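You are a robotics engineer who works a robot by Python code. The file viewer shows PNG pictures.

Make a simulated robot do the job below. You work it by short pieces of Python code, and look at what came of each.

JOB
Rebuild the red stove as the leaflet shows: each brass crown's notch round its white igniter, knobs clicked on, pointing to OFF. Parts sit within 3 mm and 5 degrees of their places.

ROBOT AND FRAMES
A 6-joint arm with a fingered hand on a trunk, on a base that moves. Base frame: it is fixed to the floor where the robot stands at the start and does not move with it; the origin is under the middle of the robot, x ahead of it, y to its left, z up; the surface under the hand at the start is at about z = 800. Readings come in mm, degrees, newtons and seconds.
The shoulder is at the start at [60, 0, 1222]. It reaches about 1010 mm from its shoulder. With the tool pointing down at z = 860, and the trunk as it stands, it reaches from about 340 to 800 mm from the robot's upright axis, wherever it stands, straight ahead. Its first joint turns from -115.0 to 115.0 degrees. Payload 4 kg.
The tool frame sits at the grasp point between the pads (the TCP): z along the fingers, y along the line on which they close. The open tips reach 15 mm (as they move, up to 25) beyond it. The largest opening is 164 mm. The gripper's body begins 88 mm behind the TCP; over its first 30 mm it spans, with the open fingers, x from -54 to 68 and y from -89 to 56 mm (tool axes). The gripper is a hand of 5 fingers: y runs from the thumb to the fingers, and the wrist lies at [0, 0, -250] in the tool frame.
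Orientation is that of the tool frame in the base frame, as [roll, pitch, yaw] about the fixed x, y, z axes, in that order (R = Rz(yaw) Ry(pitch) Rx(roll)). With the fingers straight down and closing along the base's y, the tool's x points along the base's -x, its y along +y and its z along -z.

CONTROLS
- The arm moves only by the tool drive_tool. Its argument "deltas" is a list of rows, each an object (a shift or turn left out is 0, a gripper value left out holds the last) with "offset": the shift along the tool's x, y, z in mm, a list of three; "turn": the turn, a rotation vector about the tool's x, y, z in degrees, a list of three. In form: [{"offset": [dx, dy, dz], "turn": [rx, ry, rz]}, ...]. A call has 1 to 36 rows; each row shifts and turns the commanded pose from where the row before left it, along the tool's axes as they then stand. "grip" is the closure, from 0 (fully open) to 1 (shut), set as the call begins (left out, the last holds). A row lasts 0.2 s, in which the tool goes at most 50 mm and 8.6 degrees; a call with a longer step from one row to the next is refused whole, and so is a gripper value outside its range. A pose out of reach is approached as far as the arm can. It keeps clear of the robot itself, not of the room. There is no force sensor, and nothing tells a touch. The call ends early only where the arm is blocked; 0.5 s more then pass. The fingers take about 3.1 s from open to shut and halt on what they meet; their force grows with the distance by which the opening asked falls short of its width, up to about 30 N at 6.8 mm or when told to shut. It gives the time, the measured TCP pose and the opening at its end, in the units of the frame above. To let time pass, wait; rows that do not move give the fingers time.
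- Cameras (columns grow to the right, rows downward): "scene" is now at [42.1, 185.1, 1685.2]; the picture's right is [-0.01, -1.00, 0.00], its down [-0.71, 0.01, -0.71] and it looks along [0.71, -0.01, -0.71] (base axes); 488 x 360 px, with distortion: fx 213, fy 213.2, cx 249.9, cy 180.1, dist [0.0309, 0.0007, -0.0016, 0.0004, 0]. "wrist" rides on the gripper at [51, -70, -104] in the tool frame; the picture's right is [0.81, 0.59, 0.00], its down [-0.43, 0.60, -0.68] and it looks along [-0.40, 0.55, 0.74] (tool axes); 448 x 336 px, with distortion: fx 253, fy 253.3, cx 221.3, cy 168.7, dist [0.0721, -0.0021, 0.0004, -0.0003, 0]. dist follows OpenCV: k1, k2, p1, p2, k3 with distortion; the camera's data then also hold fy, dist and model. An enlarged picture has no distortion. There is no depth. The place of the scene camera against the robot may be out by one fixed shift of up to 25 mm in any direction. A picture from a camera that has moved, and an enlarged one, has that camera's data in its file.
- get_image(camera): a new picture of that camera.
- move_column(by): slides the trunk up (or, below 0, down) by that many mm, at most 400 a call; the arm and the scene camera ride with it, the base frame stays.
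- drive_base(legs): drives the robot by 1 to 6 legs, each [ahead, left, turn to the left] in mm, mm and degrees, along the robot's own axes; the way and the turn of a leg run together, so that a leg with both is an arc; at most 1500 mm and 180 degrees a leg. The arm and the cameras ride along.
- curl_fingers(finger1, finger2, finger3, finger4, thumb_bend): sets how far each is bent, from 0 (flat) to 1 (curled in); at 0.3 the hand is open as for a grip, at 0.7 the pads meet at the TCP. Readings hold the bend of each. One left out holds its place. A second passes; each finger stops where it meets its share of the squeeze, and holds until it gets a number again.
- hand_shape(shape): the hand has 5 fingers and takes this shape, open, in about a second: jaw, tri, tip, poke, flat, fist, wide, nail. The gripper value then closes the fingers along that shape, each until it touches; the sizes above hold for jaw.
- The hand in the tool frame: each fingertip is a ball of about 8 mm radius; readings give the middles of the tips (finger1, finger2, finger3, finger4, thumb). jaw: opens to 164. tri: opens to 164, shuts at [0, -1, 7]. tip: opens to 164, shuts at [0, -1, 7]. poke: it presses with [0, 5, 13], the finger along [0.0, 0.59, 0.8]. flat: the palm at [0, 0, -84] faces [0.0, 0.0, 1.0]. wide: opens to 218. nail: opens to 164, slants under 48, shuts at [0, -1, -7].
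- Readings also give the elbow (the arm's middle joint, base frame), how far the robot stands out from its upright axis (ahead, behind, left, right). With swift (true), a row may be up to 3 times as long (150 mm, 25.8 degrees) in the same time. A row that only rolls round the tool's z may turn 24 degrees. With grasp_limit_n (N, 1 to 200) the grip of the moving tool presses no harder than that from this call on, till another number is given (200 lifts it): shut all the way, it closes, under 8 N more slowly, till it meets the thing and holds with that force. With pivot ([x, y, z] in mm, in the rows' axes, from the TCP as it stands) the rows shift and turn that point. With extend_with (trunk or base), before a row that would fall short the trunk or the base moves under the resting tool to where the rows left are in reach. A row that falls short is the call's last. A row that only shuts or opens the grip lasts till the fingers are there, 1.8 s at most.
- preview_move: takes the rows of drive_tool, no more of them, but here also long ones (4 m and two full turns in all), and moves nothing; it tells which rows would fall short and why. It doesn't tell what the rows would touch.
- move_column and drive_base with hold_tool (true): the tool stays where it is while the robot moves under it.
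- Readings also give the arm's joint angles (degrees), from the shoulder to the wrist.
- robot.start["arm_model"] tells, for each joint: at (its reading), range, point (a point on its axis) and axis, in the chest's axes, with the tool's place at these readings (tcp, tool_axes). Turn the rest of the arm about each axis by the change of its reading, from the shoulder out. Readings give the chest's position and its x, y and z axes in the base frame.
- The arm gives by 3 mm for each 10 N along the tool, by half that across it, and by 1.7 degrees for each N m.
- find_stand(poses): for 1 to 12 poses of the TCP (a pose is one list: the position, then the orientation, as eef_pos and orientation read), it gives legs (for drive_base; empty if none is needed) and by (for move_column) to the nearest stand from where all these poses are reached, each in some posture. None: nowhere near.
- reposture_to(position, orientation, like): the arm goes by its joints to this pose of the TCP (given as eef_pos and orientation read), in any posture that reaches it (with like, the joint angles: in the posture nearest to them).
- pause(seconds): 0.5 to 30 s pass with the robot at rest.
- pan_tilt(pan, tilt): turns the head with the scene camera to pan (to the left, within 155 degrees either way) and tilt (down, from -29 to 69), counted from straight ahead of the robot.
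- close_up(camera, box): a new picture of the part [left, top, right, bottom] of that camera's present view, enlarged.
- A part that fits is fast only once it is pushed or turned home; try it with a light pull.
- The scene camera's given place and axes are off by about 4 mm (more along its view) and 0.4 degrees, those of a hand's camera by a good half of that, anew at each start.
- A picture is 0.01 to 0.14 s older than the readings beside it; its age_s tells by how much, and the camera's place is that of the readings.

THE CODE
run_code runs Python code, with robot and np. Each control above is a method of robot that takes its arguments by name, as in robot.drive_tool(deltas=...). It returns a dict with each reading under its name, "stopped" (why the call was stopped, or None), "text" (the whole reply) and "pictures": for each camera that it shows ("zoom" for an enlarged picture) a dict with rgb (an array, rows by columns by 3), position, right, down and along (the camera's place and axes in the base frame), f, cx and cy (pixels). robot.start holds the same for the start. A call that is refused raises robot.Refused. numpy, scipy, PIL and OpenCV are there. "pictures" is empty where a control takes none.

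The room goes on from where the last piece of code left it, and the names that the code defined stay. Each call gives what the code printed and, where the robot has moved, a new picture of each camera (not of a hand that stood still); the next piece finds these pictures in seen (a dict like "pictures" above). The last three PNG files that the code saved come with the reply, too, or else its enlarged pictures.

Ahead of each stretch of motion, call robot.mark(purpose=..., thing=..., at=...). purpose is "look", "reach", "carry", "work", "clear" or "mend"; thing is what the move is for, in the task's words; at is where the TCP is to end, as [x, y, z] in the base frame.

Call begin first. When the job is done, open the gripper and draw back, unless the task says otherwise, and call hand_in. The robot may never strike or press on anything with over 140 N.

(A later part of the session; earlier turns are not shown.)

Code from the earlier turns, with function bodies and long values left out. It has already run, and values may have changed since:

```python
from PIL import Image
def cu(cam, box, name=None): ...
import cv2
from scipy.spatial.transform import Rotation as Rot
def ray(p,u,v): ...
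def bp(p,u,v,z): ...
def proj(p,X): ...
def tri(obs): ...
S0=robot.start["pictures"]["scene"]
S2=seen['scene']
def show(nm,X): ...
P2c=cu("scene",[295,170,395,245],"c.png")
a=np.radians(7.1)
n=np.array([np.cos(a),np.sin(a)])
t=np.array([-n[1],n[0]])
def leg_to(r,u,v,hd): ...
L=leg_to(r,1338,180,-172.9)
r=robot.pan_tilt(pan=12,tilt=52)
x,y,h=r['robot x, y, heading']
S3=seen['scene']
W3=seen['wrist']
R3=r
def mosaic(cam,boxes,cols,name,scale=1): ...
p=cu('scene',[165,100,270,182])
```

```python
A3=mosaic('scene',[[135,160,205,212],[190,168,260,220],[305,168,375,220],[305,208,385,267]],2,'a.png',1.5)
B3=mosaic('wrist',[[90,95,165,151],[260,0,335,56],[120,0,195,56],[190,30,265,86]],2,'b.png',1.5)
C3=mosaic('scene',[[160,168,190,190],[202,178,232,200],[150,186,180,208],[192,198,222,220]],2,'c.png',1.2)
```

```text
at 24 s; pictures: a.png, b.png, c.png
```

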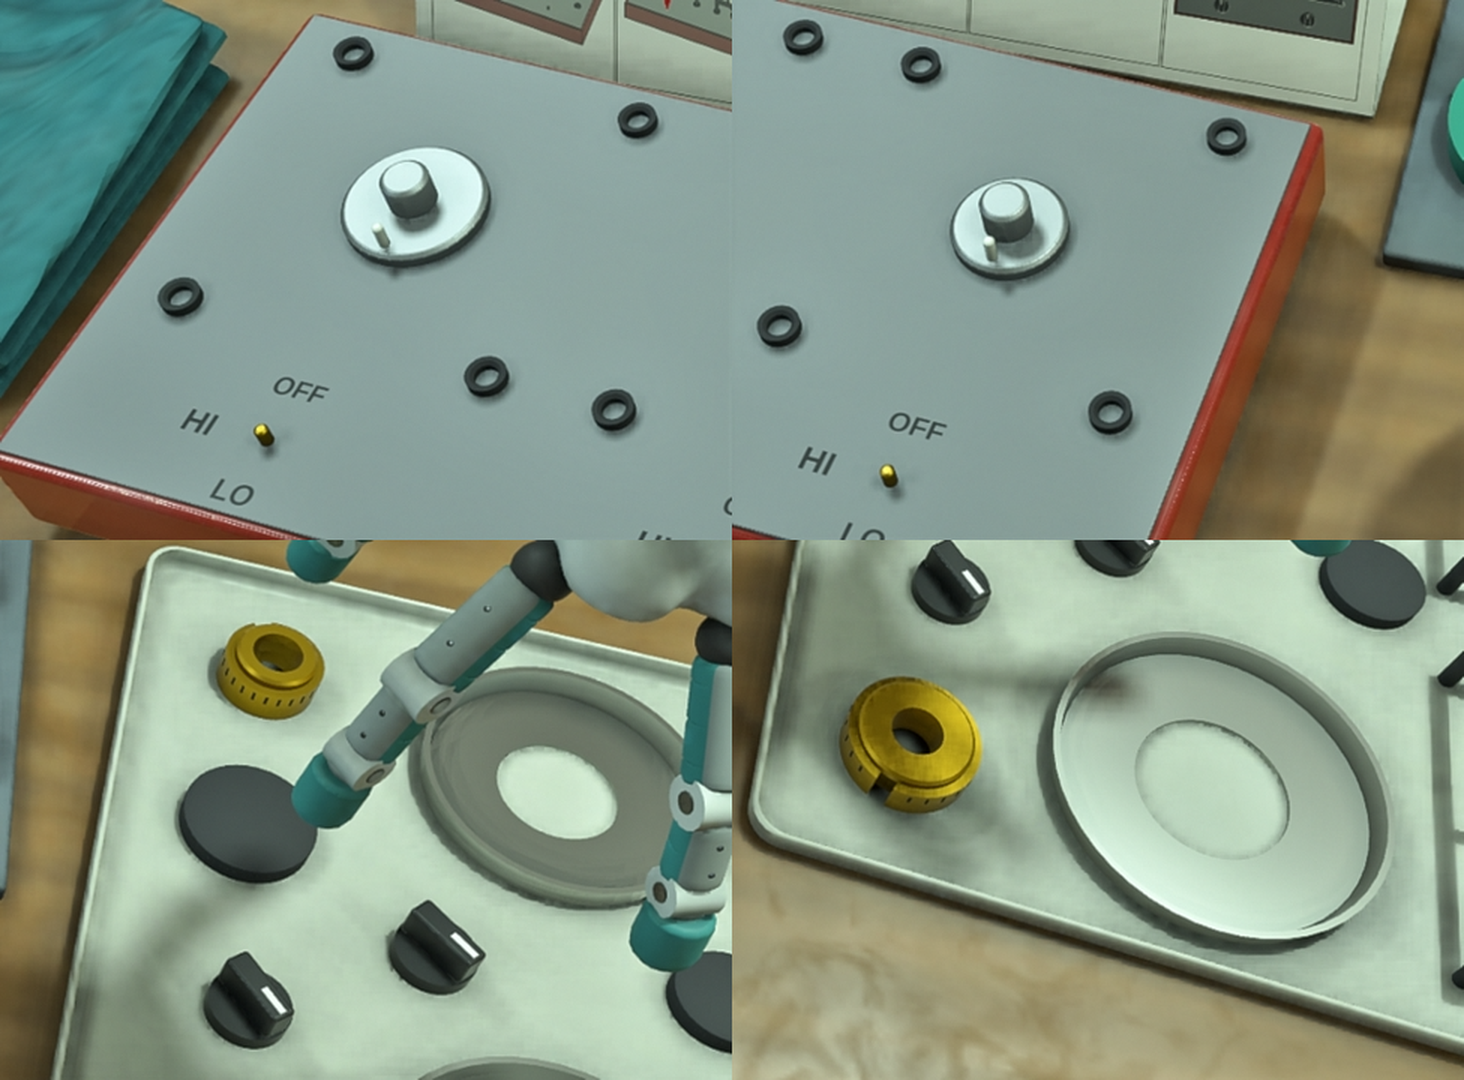

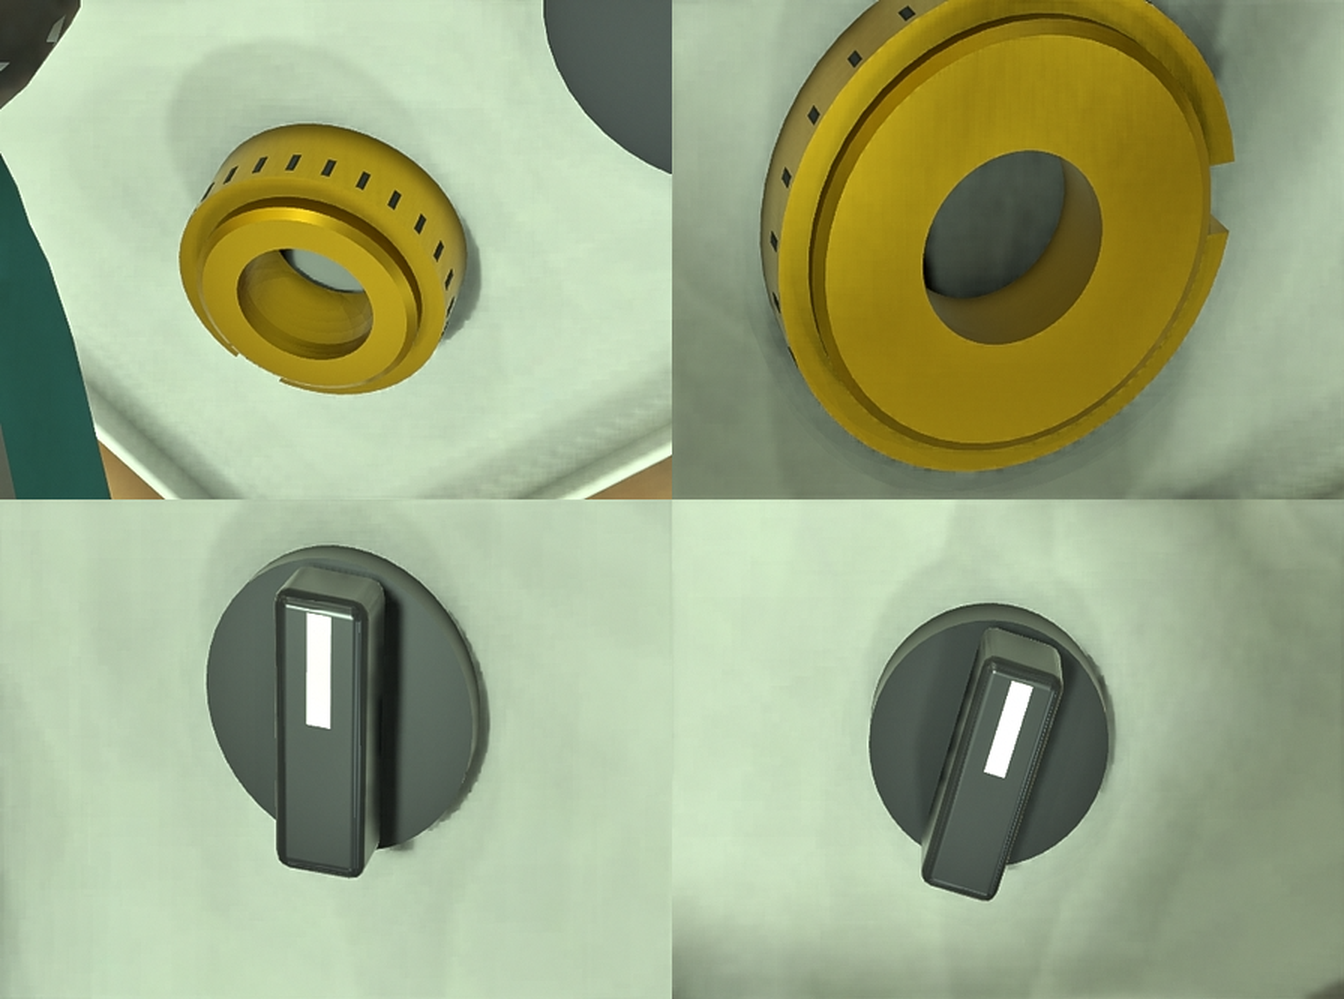

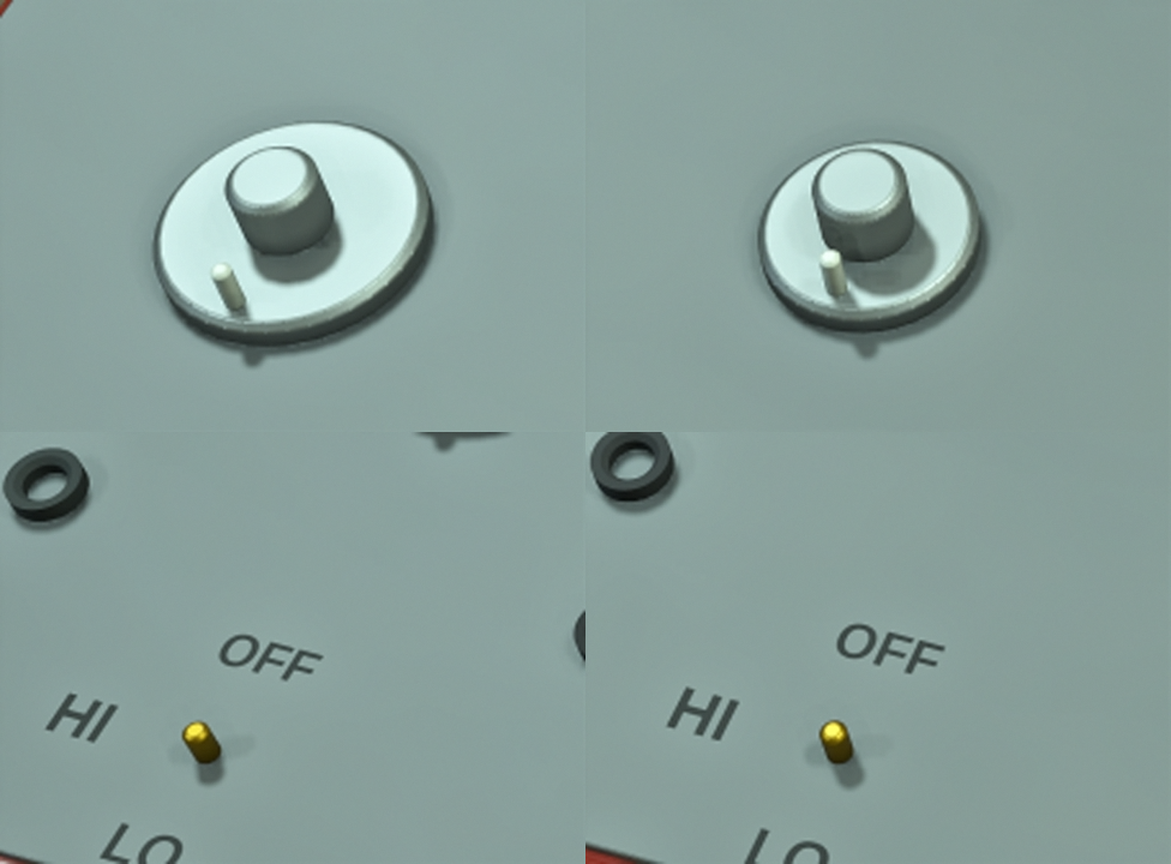

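```python
from scipy.optimize import least_squares
from scipy.ndimage import map_coordinates, gaussian_filter
def pj(p,X):
    X=np.atleast_2d(np.array(X,float))-np.array(p['position'])
    c=np.stack([X@np.array(p['right']),X@np.array(p['down']),X@np.array(p['along'])],1)
    x=c[:,0]/c[:,2];y=c[:,1]/c[:,2]
    if p.get('dist') is not None:
        k1,k2,p1,p2,k3=p['dist'];r2=x*x+y*y;s=1+k1*r2+k2*r2*r2+k3*r2**3
        x,y=x*s+2*p1*x*y+p2*(r2+2*x*x),y*s+p1*(r2+2*y*y)+2*p2*x*y
    return np.stack([p['f']*x+p['cx'],p.get('fy',p['f'])*y+p['cy']],1)
def ortho(p,c,z,half,res):
    # top view; up = -x (away from robot), right = +y
    N=int(2*half/res); g=(np.arange(N)-(N-1)/2)*res
    Y,X=np.meshgrid(c[1]+g,c[0]+g)
    uv=pj(p,np.stack([X.ravel(),Y.ravel(),np.full(N*N,z)],1)).astype(np.float32)
    return cv2.remap(p['rgb'],uv[:,0].reshape(N,N),uv[:,1].reshape(N,N),cv2.INTER_CUBIC)
def circ(c,r,a0=0,a1=360,N=72):
    a=np.radians(np.linspace(a0,a1,N,endpoint=(a1-a0)<360));return np.stack([c[0]+r*np.cos(a),c[1]+r*np.sin(a),np.full(N,c[2])],1)
def fitc_pts(p,pts,z):
    P=np.array([bp(p,u,v,z) for u,v in pts])[:,:2]
    A=np.c_[2*P,np.ones(len(P))];s=np.linalg.lstsq(A,(P**2).sum(1),rcond=None)[0]
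    r=np.sqrt(s[2]+s[0]**2+s[1]**2);return np.array([s[0],s[1],z]),round(r,2),round(float(np.std(np.linalg.norm(P-s[:2],axis=1))),2)
def mp(pts,k,cols=2,scale=1.5,w=488,h=360):
    return [((u+.5)/scale-.5-(k%cols)*w,(v+.5)/scale-.5-(k//cols)*h) for u,v in pts]
mw=lambda pts,k,scale=1.5,cols=2: mp(pts,k,cols,scale,448,336)
for z in (815,820,825):
    print('crownL hole W',fitc_pts(B3[1],mw([(923,268),(1030,150),(1102,220),(990,344)],1),z),'S',fitc_pts(A3[3],mp([(893,727),(915,708),(943,736),(922,754)],3),z))
    print('crownS hole W',fitc_pts(B3[0],mw([(237,291),(288,248),(373,317),(323,358)],0),z),'S',fitc_pts(A3[2],mp([(253,651),(275,633),(304,656),(283,674)],2),z))
print('bowlL rim',fitc_pts(A3[3],mp([(1052,740),(1170,632),(1392,830),(1280,940),(1130,872),(1320,700)],3),815))
print('bowlL hole',fitc_pts(A3[3],mp([(1135,770),(1190,720),(1289,808),(1237,858)],3),803))
print('bowlS rim',fitc_pts(A3[2],mp([(421,750),(525,667),(650,705),(610,900),(480,855)],2),815))
print('bowlS hole',fitc_pts(A3[2],mp([(497,781),(541,746),(617,803),(573,839)],2),803))
print('baseL',fitc_pts(C3[0],mp([(155,245),(330,122),(429,200),(255,333)],0,scale=1.2),862))
print('baseS',fitc_pts(C3[1],mp([(759,237),(880,141),(979,220),(860,317)],1,scale=1.2),862))
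for nm,k,pt in (('g1',0,(353,52)),('g2',0,(637,118)),('g3',0,(180,295)),('g4',0,(486,375)),('g5',1,(921,63)),('g6',1,(1226,134)),('g7',1,(779,325)),('g8',1,(1110,410))):
    print(nm,bp(A3[k],*mp([pt],k)[0],862))
print(R3['robot x, y, heading'])
```

```text
crownL hole W (array([833.3, 263.3, 815. ]), np.float64(11.97), 0.01) S (array([812.5, 287.7, 815. ]), np.float64(11.67), 0.1)
crownS hole W (array([545.9, 254.1, 815. ]), np.float64(11.9), 0.06) S (array([523.2, 281. , 815. ]), np.float64(12.63), 0.31)
crownL hole W (array([832.7, 265.1, 820. ]), np.float64(11.8), 0.01) S (array([815.3, 286.8, 820. ]), np.float64(11.6), 0.1)
crownS hole W (array([549.5, 255.9, 820. ]), np.float64(11.73), 0.06) S (array([527.8, 280. , 820. ]), np.float64(12.56), 0.31)
crownL hole W (array([832.1, 266.8, 825. ]), np.float64(11.63), 0.01) S (array([818.2, 285.8, 825. ]), np.float64(11.53), 0.1)
crownS hole W (array([553. , 257.8, 825. ]), np.float64(11.56), 0.06) S (array([532.3, 279.1, 825. ]), np.float64(12.49), 0.3)
bowlL rim (array([788.3, 423.2, 815. ]), np.float64(74.33), 2.08)
bowlL hole (array([787.6, 424. , 803. ]), np.float64(34.5), 0.16)
bowlS rim (array([553.7, 419.4, 815. ]), np.float64(67.98), 0.89)
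bowlS hole (array([552.9, 418.3, 803. ]), np.float64(27.18), 0.22)
baseL (array([ 826.6, -435.8,  862. ]), np.float64(33.59), 0.04)
baseS (array([ 812.8, -221.9,  862. ]), np.float64(26.23), 0.19)
g1 [ 755.4 -516.1  862. ]
g2 [ 745.5 -363.9  862. ]
g3 [ 908.9 -506.9  862. ]
g4 [ 899.5 -354.4  862. ]
g5 [ 741.6 -302.3  862. ]
g6 [ 731.8 -149.7  862. ]
g7 [ 895.7 -293.2  862. ]
g8 [ 885.7 -140.4  862. ]
[1305.4, 330.4, -172.0]
at 24 s; pictures: none, as the robot has not moved
```

```python
T3=cu('scene',[295,160,445,271])
def ortho_grid(p,c,z,half,res,step=50,off=(0,0)):
    im=ortho(p,(c[0]-off[0],c[1]-off[1]),z,half,res).copy();N=im.shape[0]
    for gx in np.arange(np.ceil((c[0]-half)/step)*step,c[0]+half,step):
        i=int(round((gx-c[0])/res+(N-1)/2));cv2.line(im,(0,i),(12,i),(255,0,0),1);cv2.putText(im,'%d'%gx,(14,i+4),0,.4,(255,0,0),1)
    for gy in np.arange(np.ceil((c[1]-half)/step)*step,c[1]+half,step):
        j=int(round((gy-c[1])/res+(N-1)/2));cv2.line(im,(j,0),(j,12),(255,0,0),1);cv2.putText(im,'%d'%gy,(j-12,24),0,.4,(255,0,0),1)
    return im
i1=ortho_grid(T3,(680,450),808,290,0.8);i2=ortho_grid(P2c,(680,450),808,290,0.8)
Image.fromarray(np.hstack([i1,i2])).save('a.png')
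F3=cu('scene',[318,150,400,222]);
tool=Rot.from_euler('xyz',R3['orientation'],degrees=True).as_matrix()
tips=np.array(R3['fingertips'])@tool.T+np.array(R3['eef_pos']);print(tips)
im=cv2.resize(F3['rgb'],None,fx=2,fy=2,interpolation=cv2.INTER_CUBIC)
for q in pj(F3,tips): cv2.circle(im,(int(q[0]*2+.5),int(q[1]*2+.5)),4,(255,0,0),-1)
Image.fromarray(im).save('b.png')
```

```text
[[ 830.7  347.7 1052.4]
 [ 813.3  242.1 1052. ]
 [ 708.2  228.4 1052. ]
 [ 662.7  323.9 1052.4]
 [ 738.5  397.5 1052.5]]
at 24 s; pictures: a.png, b.png
```

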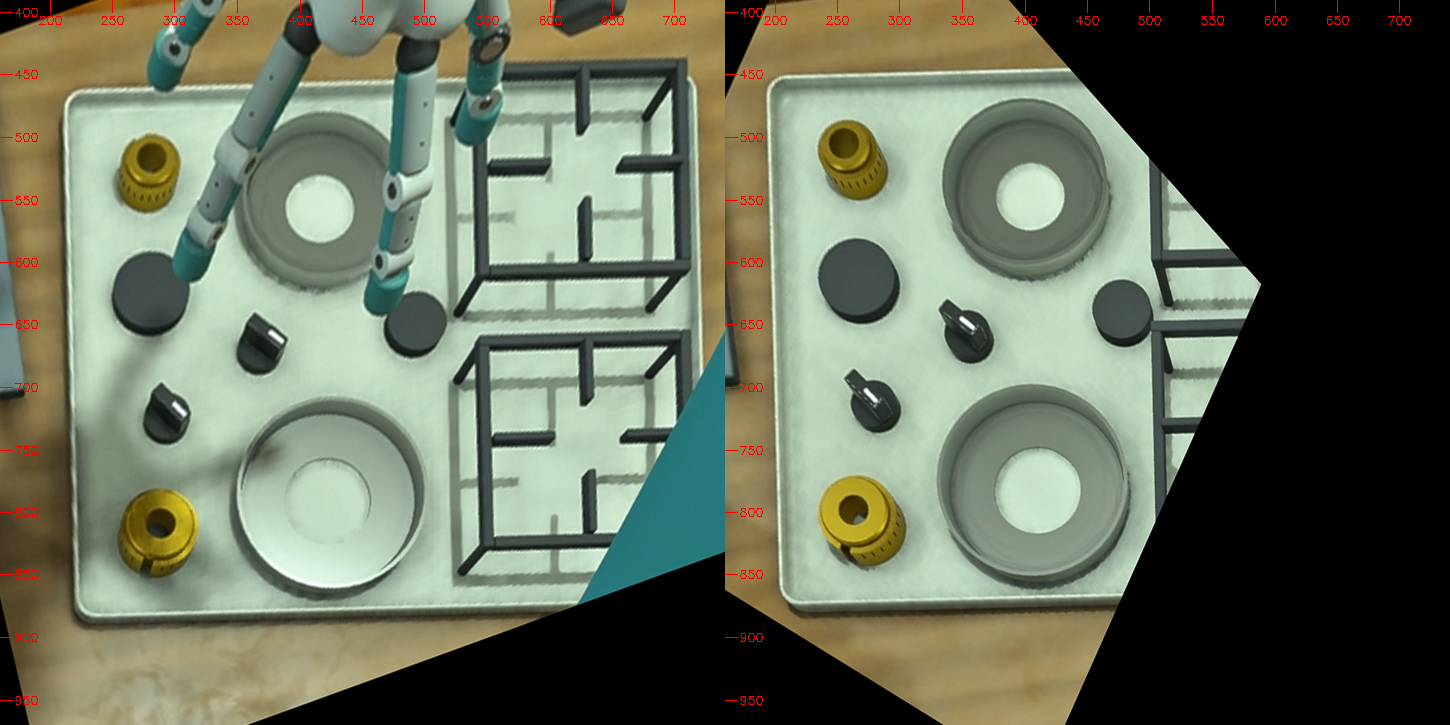

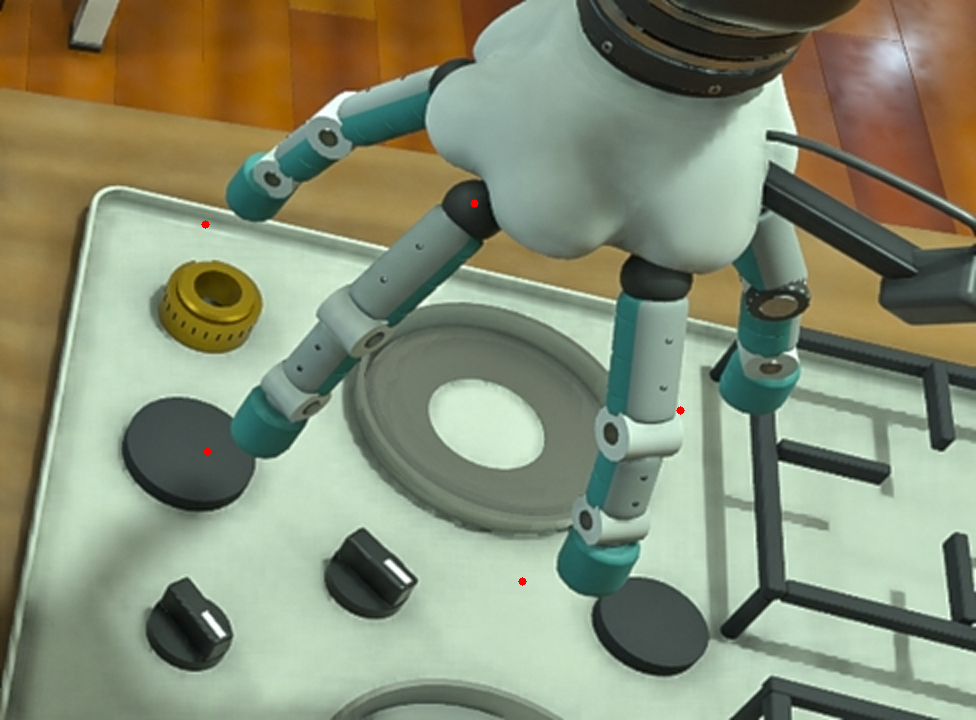

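```python
def sh(p,d):
    q=dict(p);q['position']=np.array(p['position'])+d;return q
obs=[(597,567),(262,430),(251,195),None,(759,386)]
cW=[fitc_pts(B3[1],mw([(923,268),(1030,150),(1102,220),(990,344)],1),820)[0],fitc_pts(B3[0],mw([(237,291),(288,248),(373,317),(323,358)],0),820)[0]]
cS=[fitc_pts(A3[3],mp([(893,727),(915,708),(943,736),(922,754)],3),820)[0],fitc_pts(A3[2],mp([(253,651),(275,633),(304,656),(283,674)],2),820)[0]]
def res(x):
    d=x[:3];out=[]
    for tp,o in zip(tips,obs):
        if o is None: continue
        oo,dd=ray(sh(F3,d),(o[0]-.5)/2,(o[1]-.5)/2);out+=list(0.5*np.cross(tp-oo,dd))
    for k in range(2):
        ow=np.array(W3['position']);X=ow+(cW[k]-ow)*(x[3]-ow[2])/(820-ow[2])
        os_=np.array(S3['position']);dd=cS[k]-os_;dd/=np.linalg.norm(dd);out+=list(np.cross(X-os_-d,dd))
    return out
s=least_squares(res,[15,-20,0,825]);print(s.x,np.array(s.fun))
def Rt(yaw): return Rot.from_euler('xyz',[180,0,yaw],degrees=True)
def rows_for(r0,wps,step=45,astep=8.0):
    """wps: list of (pos, Rot); straight segments between them"""
    P=np.array(r0[0],float);R=r0[1];rows=[]
    for wp in wps:
        Q=np.array(wp[0],float);RQ=wp[1];st=wp[2] if len(wp)>2 else step
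        rv=(R.inv()*RQ).as_rotvec()
        N=int(max(1,np.ceil(np.linalg.norm(Q-P)/st),np.ceil(np.degrees(np.linalg.norm(rv))/astep)))
        d=(Q-P)/N
        for i in range(N):
            rows.append(dict(offset=[float(v) for v in R.inv().apply(d)],turn=[float(v) for v in np.degrees(rv/N)]))
            R=R*Rot.from_rotvec(rv/N)
        P=Q
    return rows
def pose(r): return np.array(r['eef_pos'],float),Rot.from_euler('xyz',r['orientation'],degrees=True)
for tgt in ([572,398,822],[572,398,900],[548,256,835],[565,570,860],[832,-243,880],[846,-457,880]):
    print(tgt,robot.preview_move(deltas=rows_for(pose(R3),[(tgt,Rt(8))],step=2000))['text'])
```

```text
[-12.4  -8.6 -34.6 834.3] [ 0.2 -0.2 -0.3  0.2  0.  -0.2 -0.3 -0.2  0.2  0.3  0.2 -0.2 -1.2  0.2  0.7  0.8 -0.1 -0.7]
[572, 398, 822] every row is in reach
fingertips at the last pose, as now bent (base frame): [[655.0, 440.0, 816.0], [637.0, 336.0, 816.0], [532.0, 321.0, 816.0], [486.0, 417.0, 816.0], [562.0, 490.0, 816.0]]
[572, 398, 900] every row is in reach
fingertips at the last pose, as now bent (base frame): [[655.0, 440.0, 894.0], [637.0, 335.0, 894.0], [532.0, 321.0, 894.0], [486.0, 417.0, 894.0], [562.0, 490.0, 894.0]]
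[548, 256, 835] every row is in reach
fingertips at the last pose, as now bent (base frame): [[631.0, 298.0, 829.0], [613.0, 194.0, 829.0], [508.0, 179.0, 829.0], [462.0, 275.0, 829.0], [538.0, 348.0, 829.0]]
[565, 570, 860] every row is in reach
fingertips at the last pose, as now bent (base frame): [[648.0, 612.0, 855.0], [630.0, 508.0, 854.0], [525.0, 493.0, 854.0], [480.0, 589.0, 854.0], [556.0, 662.0, 855.0]]
[832, -243, 880] every row is in reach
fingertips at the last pose, as now bent (base frame): [[913.0, -202.0, 874.0], [895.0, -306.0, 874.0], [790.0, -321.0, 874.0], [745.0, -225.0, 874.0], [821.0, -152.0, 874.0]]
[846, -457, 880] would fall short: row 1 (row 1: joint 5 at its end (1 is at the shoulder); short by 150.0 mm and 0.0 degrees; no clear posture reaches the last pose from here; it does with the base 141.0 mm ahead and 141.0 to the left; with extend_with the robot looks for a place from which the rows are in reach)
fingertips at the last pose, as now bent (base frame): [[927.0, -416.0, 874.0], [909.0, -520.0, 874.0], [804.0, -535.0, 874.0], [758.0, -439.0, 874.0], [834.0, -366.0, 874.0]]
at 24 s; pictures: scene, wrist
```

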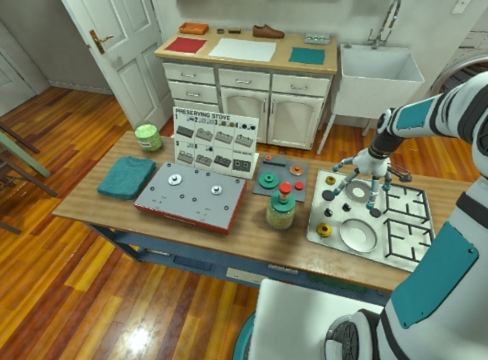

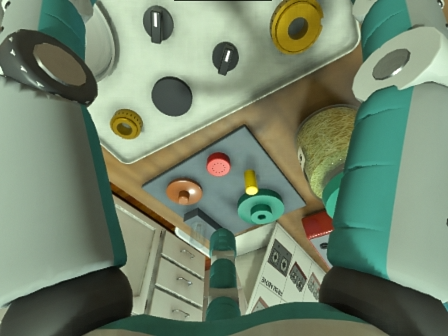

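```python
from scipy.spatial.transform import Slerp
def path_rows(P0,R0,pts,yaw=None,R1=None,vmax=42,blend=60,rot_span=(0.0,1.0),vend=None,dyaw=None,acc=14):
    """smooth path from P0 through pts (corners rounded), eased speed, turning on the way"""
    W=[np.array(P0,float)]+[np.array(p,float) for p in pts]
    C=[W[0]]
    for i in range(1,len(W)-1):
        a,b,c=W[i-1],W[i],W[i+1];la=np.linalg.norm(b-a);lc=np.linalg.norm(c-b)
        da=min(blend,la*(0.5 if i>1 else 0.8));dc=min(blend,lc*(0.5 if i<len(W)-2 else 0.8))
        p=b+(a-b)/la*da;q=b+(c-b)/lc*dc
        for s in np.linspace(0,1,15): C.append((1-s)**2*p+2*s*(1-s)*b+s*s*q)
    C.append(W[-1]);C=np.array(C);S=np.r_[0,np.cumsum(np.linalg.norm(np.diff(C,axis=0),axis=1))];L=S[-1]
    if R1 is None: R1=Rt(yaw) if yaw is not None else R0
    if dyaw is None: dyaw=0.
    rv=((Rot.from_euler('z',dyaw,degrees=True)*R0).inv()*R1).as_rotvec()
    tot=abs(dyaw)+np.degrees(np.linalg.norm(rv))
    for N in range(1,200):
        k=np.arange(N)+.5;w=np.minimum(np.minimum(k,N-k)*acc/vmax+0.12,1.0);f=np.r_[0,np.cumsum(w)]/w.sum()
        g=np.clip((f-rot_span[0])/(rot_span[1]-rot_span[0]),0,1)
        if np.max(np.diff(f))*L<=vmax*w.max()+1e-9 and np.max(np.diff(g))*tot<=8.2: break
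    Ps=np.stack([np.interp(f*L,S,C[:,j]) for j in range(3)],1) if L>0 else np.repeat(C[:1],N+1,0)
    Rs=[Rot.from_euler('z',dyaw*x,degrees=True)*R0*Rot.from_rotvec(rv*x) for x in g]
    return [dict(offset=[float(v) for v in Rs[i].inv().apply(Ps[i+1]-Ps[i])],turn=[float(v) for v in np.degrees((Rs[i].inv()*Rs[i+1]).as_rotvec())]) for i in range(N)]
LOG=[]
def brief(r):
    print('t',r['clock'],'pos',r['eef_pos'],'ori',r['orientation'],'w',r['width'],'stopped',r['stopped'],'j',r['joint angles'],'chest',r['chest position'],{k:v for k,v in r.items() if k in('cut short','fell short','short')})
def go(pts,yaw=None,grip=None,lim=None,preview=False,**kw):
    global r
    P0,R0=pose(r);rows=path_rows(P0,R0,pts,yaw=yaw,**kw)
    if preview: print(len(rows),robot.preview_move(deltas=rows[:36])['text']);return
    assert len(rows)<=36,len(rows)
    a={}
    if grip is not None:a['grip']=grip
    if lim is not None:a['grasp_limit_n']=lim
    r=robot.drive_tool(deltas=rows,**a);LOG.append(r);brief(r)
    extra=[l for l in r['text'].split('\n') if not any(l.startswith(k) for k in R3.keys())]
    if extra: print(extra)
    return r
r=R3
robot.mark(purpose="reach", thing="small drip bowl", at=[575,394,885])
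go([[600,385,960],[575,394,885]],yaw=-18,grip=0.07)
print(r['fingertips'],r['bend'],r['pictures'].keys())
```

```text
t 26.5 pos [575.2, 395.8, 887.7] ori [-179.8, 0.1, -18.1] w 151.7 stopped None j [14.3, 61.5, 0.0, 66.3, -0.2, 52.0, -78.3] chest [1304.3, 328.4, 1221.4] {}
["joints allow a turn about the tool's z of: [250.0, -90.0]"]
[[79.9, -26.5, 6.8], [49.1, 67.6, 6.5], [-49.8, 67.8, 7.2], [-80.2, -26.0, 7.0], [-0.2, -83.2, 7.3]] [0.33, 0.33, 0.33, 0.33, 0.33] dict_keys([])
at 27 s; pictures: scene, wrist
```

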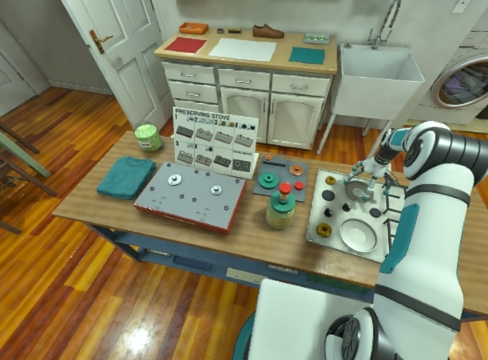

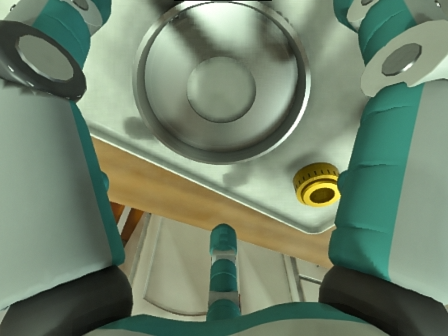

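```python
def Z(cam,box): return robot.close_up(camera=cam,box=[int(round(b)) for b in box])["pictures"]["zoom"]
def Zat(cam,X,rad,base=None):
    """close-up round a 3D point with radius rad mm"""
    p=base or robot.get_image(camera=cam)['pictures'][cam]
    H,W=p['rgb'].shape[:2]
    uv=pj(p,circ(X,rad));lo=uv.min(0);hi=uv.max(0);c=(lo+hi)/2
    w=max(hi[0]-lo[0],(hi[1]-lo[1])*W/H,W/6.);w=min(w,W);h=w*H/W
    l=np.clip(c[0]-w/2,0,W-w);tp=np.clip(c[1]-h/2,0,H-h)
    return Z(cam,[l,tp,l+w,tp+h])
def draw(p,curves,scale=2,pts=None):
    im=cv2.resize(p['rgb'],None,fx=scale,fy=scale,interpolation=cv2.INTER_CUBIC)
    cols=[(255,0,0),(0,90,255),(255,0,255),(0,200,0),(255,140,0),(0,220,220)]
    for i,c in enumerate(curves):
        for q in pj(p,c):
            if abs(q).max()<5000: cv2.circle(im,(int(((q[0]+.5)*scale-.5)*16),int(((q[1]+.5)*scale-.5)*16)),20,cols[i%6],-1,cv2.LINE_AA,4)
    return im
def save(ims,name,cols=2):
    h=max(i.shape[0] for i in ims);w=max(i.shape[1] for i in ims);rows=(len(ims)+cols-1)//cols
    M=np.zeros((rows*h,min(cols,len(ims))*w,3),np.uint8)
    for k,i in enumerate(ims): M[(k//cols)*h:(k//cols)*h+i.shape[0],(k%cols)*w:(k%cols)*w+i.shape[1]]=i
    Image.fromarray(M).save(name)
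def edges(p,C,win):
    g=p.setdefault('_g',gaussian_filter(p['rgb'].astype(float),(0.9,0.9,0)))
    uv=pj(p,C);T=np.gradient(uv,axis=0);T/=np.linalg.norm(T,axis=1)[:,None]+1e-9;Nn=np.c_[T[:,1],-T[:,0]]
    s=np.arange(-win-1,win+1.01,.25);Q=uv[:,None]+s[None,:,None]*Nn[:,None]
    V=np.stack([map_coordinates(g[...,c],[Q[...,1],Q[...,0]],order=1,mode='nearest') for c in range(3)],-1)
    G=np.linalg.norm(V[:,8:]-V[:,:-8],axis=2);s2=s[4:-4]
    k=(G*np.exp(-0.5*(s2/(win*1.2))**2)).argmax(1);m=G[np.arange(len(k)),k]
    H,W=g.shape[:2];E=uv+s2[k][:,None]*Nn
    ok=(m>5)&(k>0)&(k<len(s2)-1)&(E[:,0]>2)&(E[:,0]<W-3)&(E[:,1]>2)&(E[:,1]<H-3)
    return E,Nn,ok
def fit(model,x0,wins=(8,5,3,2),prior=None,verbose=True):
    """model(x)-> list of (picture, curve Nx3)"""
    x=np.array(x0,float)
    for win in wins:
        obs=[edges(p,C,win) for p,C in model(x)]
        def f(y):
            o=[(((pj(p,C)-E)*Nn).sum(1))[ok] for (p,C),(E,Nn,ok) in zip(model(y),obs)]
            if prior is not None:o.append(np.atleast_1d(prior(y)))
            return np.concatenate(o)
        s=least_squares(f,x,loss='cauchy',f_scale=max(0.5,win/4));x=s.x
    if verbose: print('fit',np.round(x,2).tolist(),'n',len(s.fun),'inl',int((abs(s.fun)<0.8).sum()),'med',round(float(np.median(abs(s.fun))),2))
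    return x
def showfit(model,x,name,scale=1.5,cols=2):
    d={}
    for p,C in model(x): d.setdefault(id(p),(p,[]))[1].append(C)
    save([draw(p,cs,scale) for p,cs in d.values()],name,cols)
np.set_printoptions(precision=2)
W4=seen['wrist'];R4=r
b4=Z('wrist',[110,0,335,169]);c4=Z('wrist',[280,157,355,213])
save([cv2.resize(p['rgb'],None,fx=2,fy=2,interpolation=cv2.INTER_CUBIC) for p in (b4,c4)],'a.png')
```

```text
at 27 s; pictures: a.png
```

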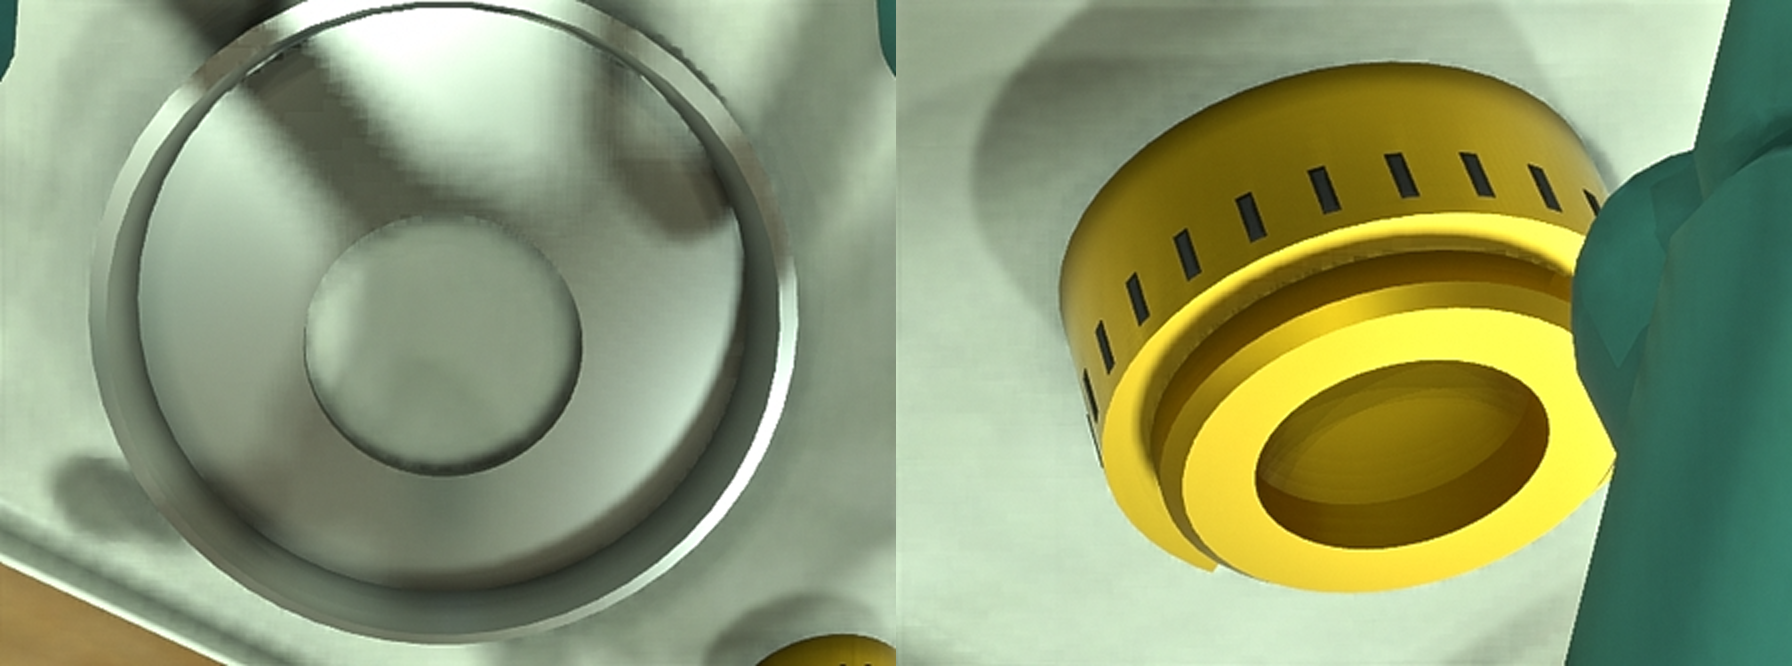

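```python
for z in (820,825,830):
    print(fitc_pts(c4,mw([(1256,485),(1440,360),(1549,430),(1365,548)],1,2),z),fitc_pts(B3[0],mw([(237,291),(288,248),(373,317),(323,358)],0),z))
m=lambda x:[(p,circ(x[:3],x[3])) for p in (c4,B3[0])]
x=fit(m,[552,258,824,11.6],wins=(14,8,4,2))
zc=x[2]
m2=lambda y:[(p,circ([x[0],x[1],x[2]],y[0])) for p in (c4,B3[0])]
y=fit(m2,[17.5],wins=(8,4,2))
m3=lambda y:[(c4,circ([x[0],x[1],y[1]],y[0],0,110)),(B3[0],circ([x[0],x[1],y[1]],y[0],-40,80))]
for z in (798,802,806):
    print('bowl hole',fitc_pts(b4,mw([(304,340),(440,215),(581,345),(445,475)],0,2),z))
for z in (812,816,820):
    print('bowl rim',fitc_pts(b4,mw([(89,305),(798,305),(440,645),(190,545),(700,535),(240,28),(640,22)],0,2),z))
cv=[circ(x[:3],x[3]),circ(x[:3],y[0]),circ([x[0],x[1],x[2]-6],23),circ([x[0],x[1],x[2]-22],23)]
save([draw(c4,cv),draw(B3[0],cv)],'a.png')
```

```text
(array([548.59, 252.08, 820.  ]), np.float64(11.9), 0.02) (array([549.46, 255.94, 820.  ]), np.float64(11.73), 0.06)
(array([551.45, 257.78, 825.  ]), np.float64(11.55), 0.01) (array([553.  , 257.81, 825.  ]), np.float64(11.56), 0.06)
(array([554.3 , 263.48, 830.  ]), np.float64(11.2), 0.01) (array([556.54, 259.69, 830.  ]), np.float64(11.39), 0.06)
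fit [551.16, 257.34, 824.58, 11.62] n 99 inl 82 med 0.14
fit [17.49] n 98 inl 77 med 0.16
bowl hole (array([569.01, 391.19, 798.  ]), np.float64(27.62), 0.04)
bowl hole (array([570.61, 392.32, 802.  ]), np.float64(27.05), 0.03)
bowl hole (array([572.2 , 393.46, 806.  ]), np.float64(26.47), 0.03)
bowl rim (array([570.1 , 392.09, 812.  ]), np.float64(65.72), 0.49)
bowl rim (array([571.8 , 393.29, 816.  ]), np.float64(64.24), 0.48)
bowl rim (array([573.49, 394.5 , 820.  ]), np.float64(62.76), 0.47)
at 27 s; pictures: a.png
```

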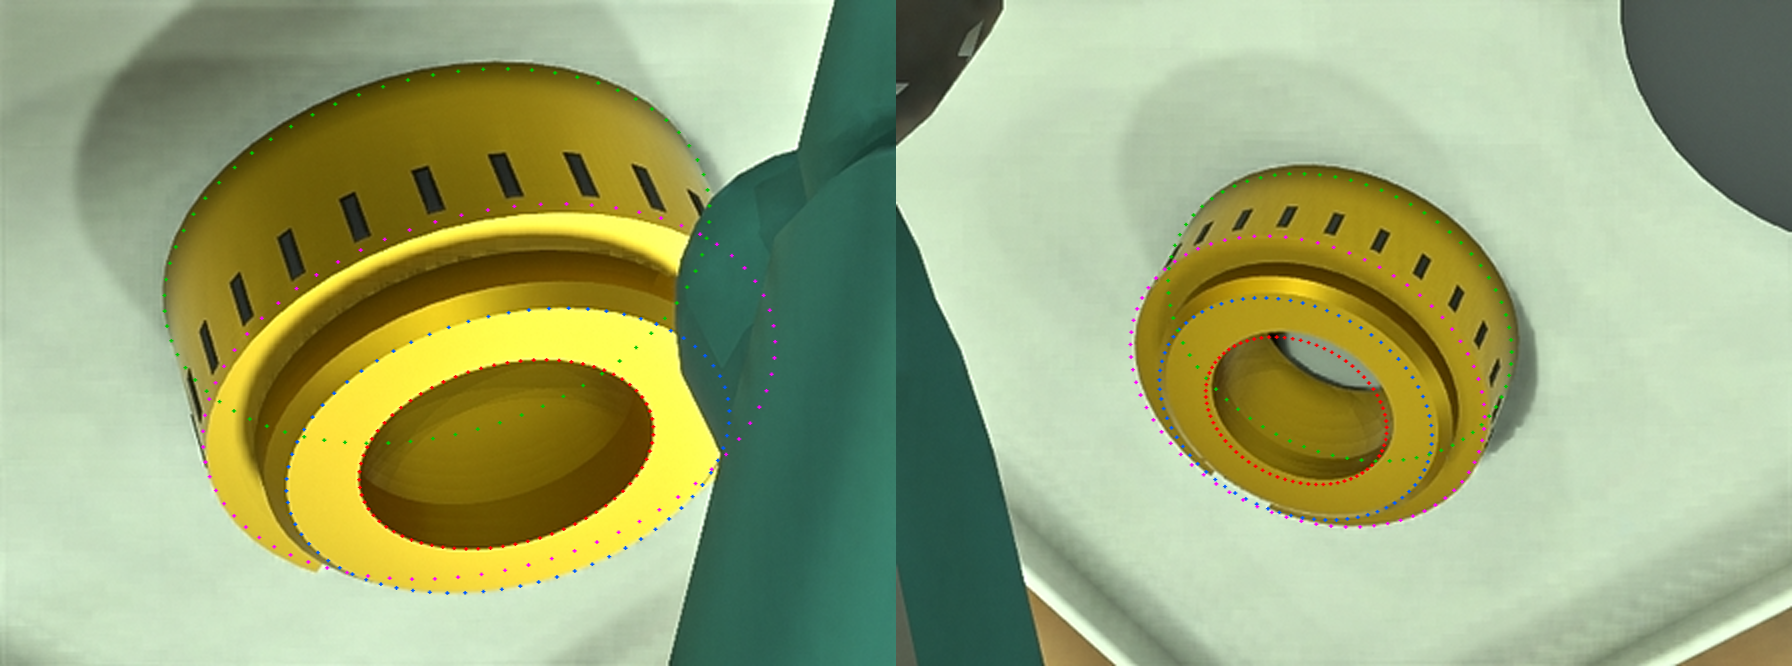

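```python
robot.mark(purpose="reach", thing="small drip bowl", at=[571.3,392.8,819])
go([[571.3,392.8,850],[571.3,392.8,819]],yaw=-18,vmax=25,blend=20)
def grip(g,lim=None,n=1):
    global r
    a={} if lim is None else dict(grasp_limit_n=lim)
    r=robot.drive_tool(deltas=[{}]*n,grip=g,**a);LOG.append(r);brief(r);print(r['fingertips'])
    return r
W5=robot.get_image(camera='wrist')['pictures']['wrist']
S5=robot.get_image(camera='scene')['pictures']['scene']
p=Z('scene',[325,165,405,224])
save([cv2.resize(W5['rgb'],None,fx=2,fy=2),cv2.resize(p['rgb'],None,fx=2,fy=2)],'a.png')
```

```text
t 28.0 pos [574.3, 392.9, 817.2] ori [179.8, -0.2, -18.0] w 151.7 stopped None j [14.1, 69.9, 0.0, 61.3, 0.3, 48.9, -78.4] chest [1304.4, 328.4, 1221.4] {}
["joints allow a turn about the tool's z of: [250.0, -90.0]"]
at 28 s; pictures: scene, wrist, a.png
```

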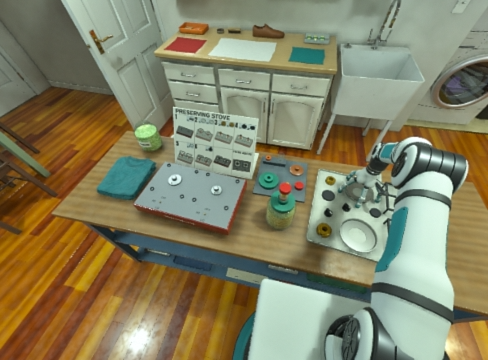

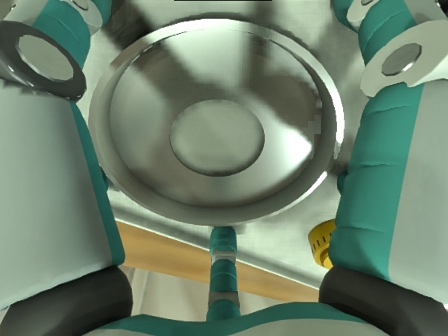

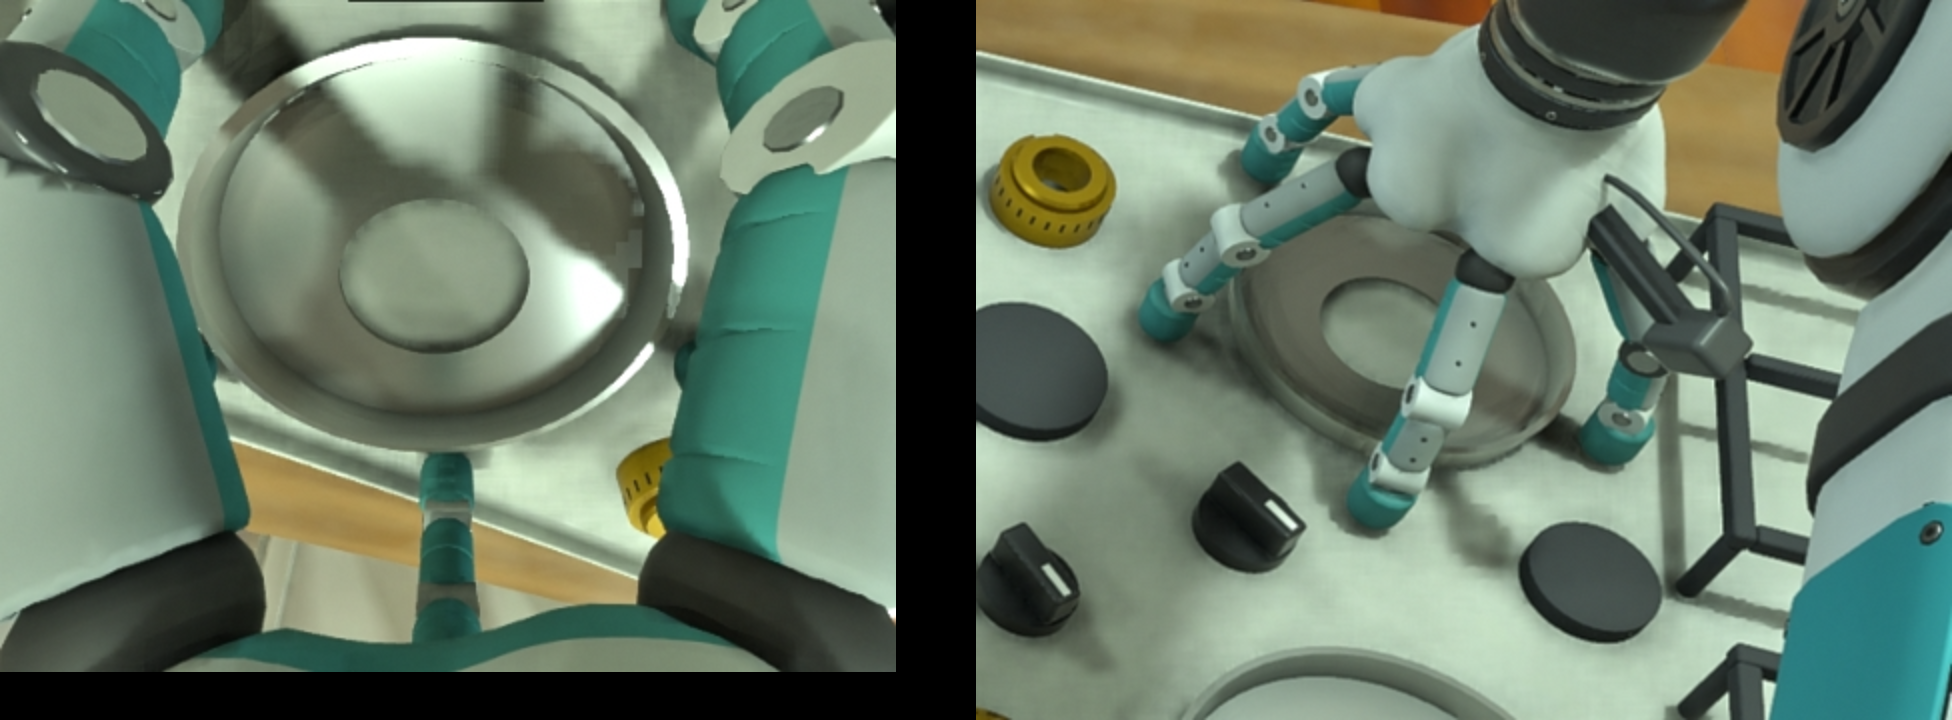

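```python
R5=r
b5=Z('wrist',[160,90,275,176]);b5w=Z('wrist',[80,10,355,216])
m=lambda x:[(b4,circ(x[:3],x[3])),(b5,circ(x[:3],x[3]))]
x=fit(m,[571.3,392.8,804,26.8],wins=(14,8,4,2))
for p in (b4,b5): fit(lambda y:[(p,circ([y[0],y[1],804],y[2]))],[x[0],x[1],x[3]])
mr=lambda y:[(b4,circ(y[:3],y[3])),(W5,circ(y[:3],y[3]))]
y=fit(mr,[571.3,392.8,815,64.6],wins=(4,3,2))
showfit(lambda _:m(x)+mr(y),0,'a.png')
print(W5['position'],r['eef_pos'])
```

```text
fit [571.18, 392.91, 803.75, 27.01] n 133 inl 111 med 0.25
fit [571.39, 392.82, 26.96] n 72 inl 60 med 0.23
fit [571.24, 393.12, 27.05] n 62 inl 52 med 0.32
fit [571.39, 392.97, 816.07, 64.07] n 130 inl 111 med 0.24
[643.4 443.2 921.1] [574.3, 392.9, 817.2]
at 28 s; pictures: a.png
```

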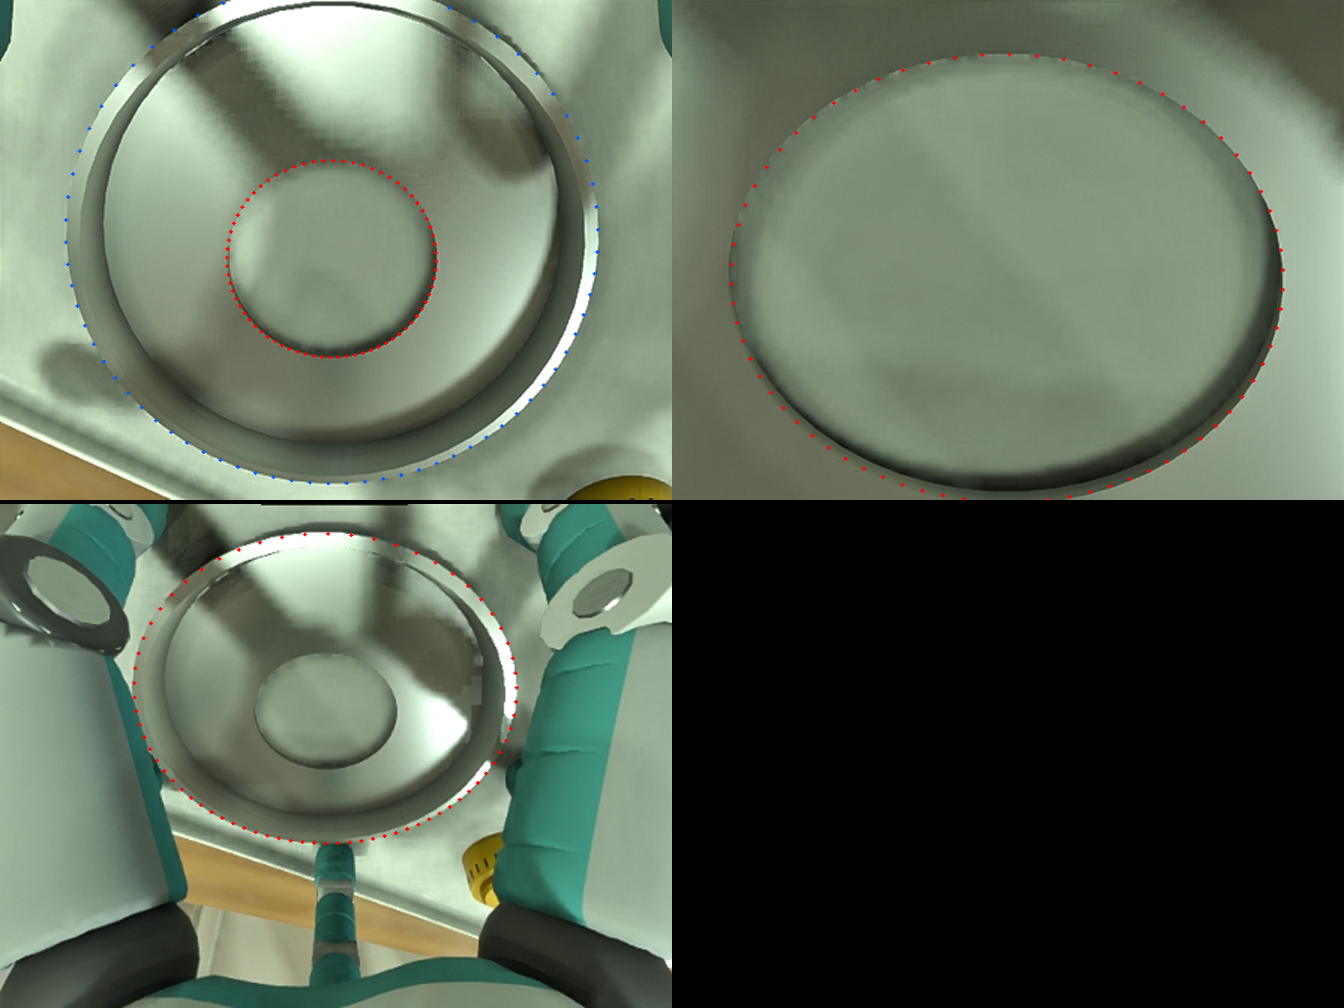

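```python
def nudge(d,dyaw=0,n=1,grip=None,lim=None,hold=0,drot=None):
    global r
    P0,R0=pose(r);a={}
    if grip is not None:a['grip']=grip
    if lim is not None:a['grasp_limit_n']=lim
    rv=np.array([0,0,dyaw],float)+(0 if drot is None else np.array(drot,float))
    rows=[];R=R0
    for i in range(n):
        tv=R.inv().apply(rv/n)
        rows.append(dict(offset=[float(v) for v in R.inv().apply(np.array(d,float)/n)],turn=[float(v) for v in tv]));R=R*Rot.from_rotvec(np.radians(tv))
    r=robot.drive_tool(deltas=rows+[{}]*hold,**a);LOG.append(r);brief(r);print('moved',np.array(r['eef_pos'])-P0,'asked',np.array(d))
    return r
nudge([-3,0,1.3],grip=0.6,lim=12,hold=5)
print(r['fingertips'],r['bend'])
```

```text
t 29.6 pos [569.9, 392.4, 820.1] ori [179.6, -0.3, -18.0] w 120.3 stopped None j [14.1, 70.3, 0.0, 60.1, 0.5, 49.5, -78.5] chest [1304.5, 328.4, 1221.4] {}
moved [-4.4 -0.5  2.9] asked [-3.   0.   1.3]
[[64.5, -20.8, 7.5], [39.6, 53.8, 6.8], [-39.2, 53.9, 7.1], [-64.7, -21.7, 5.9], [-0.6, -70.2, 6.9]] [0.41, 0.42, 0.42, 0.41, 0.41]
at 30 s; pictures: scene, wrist
```

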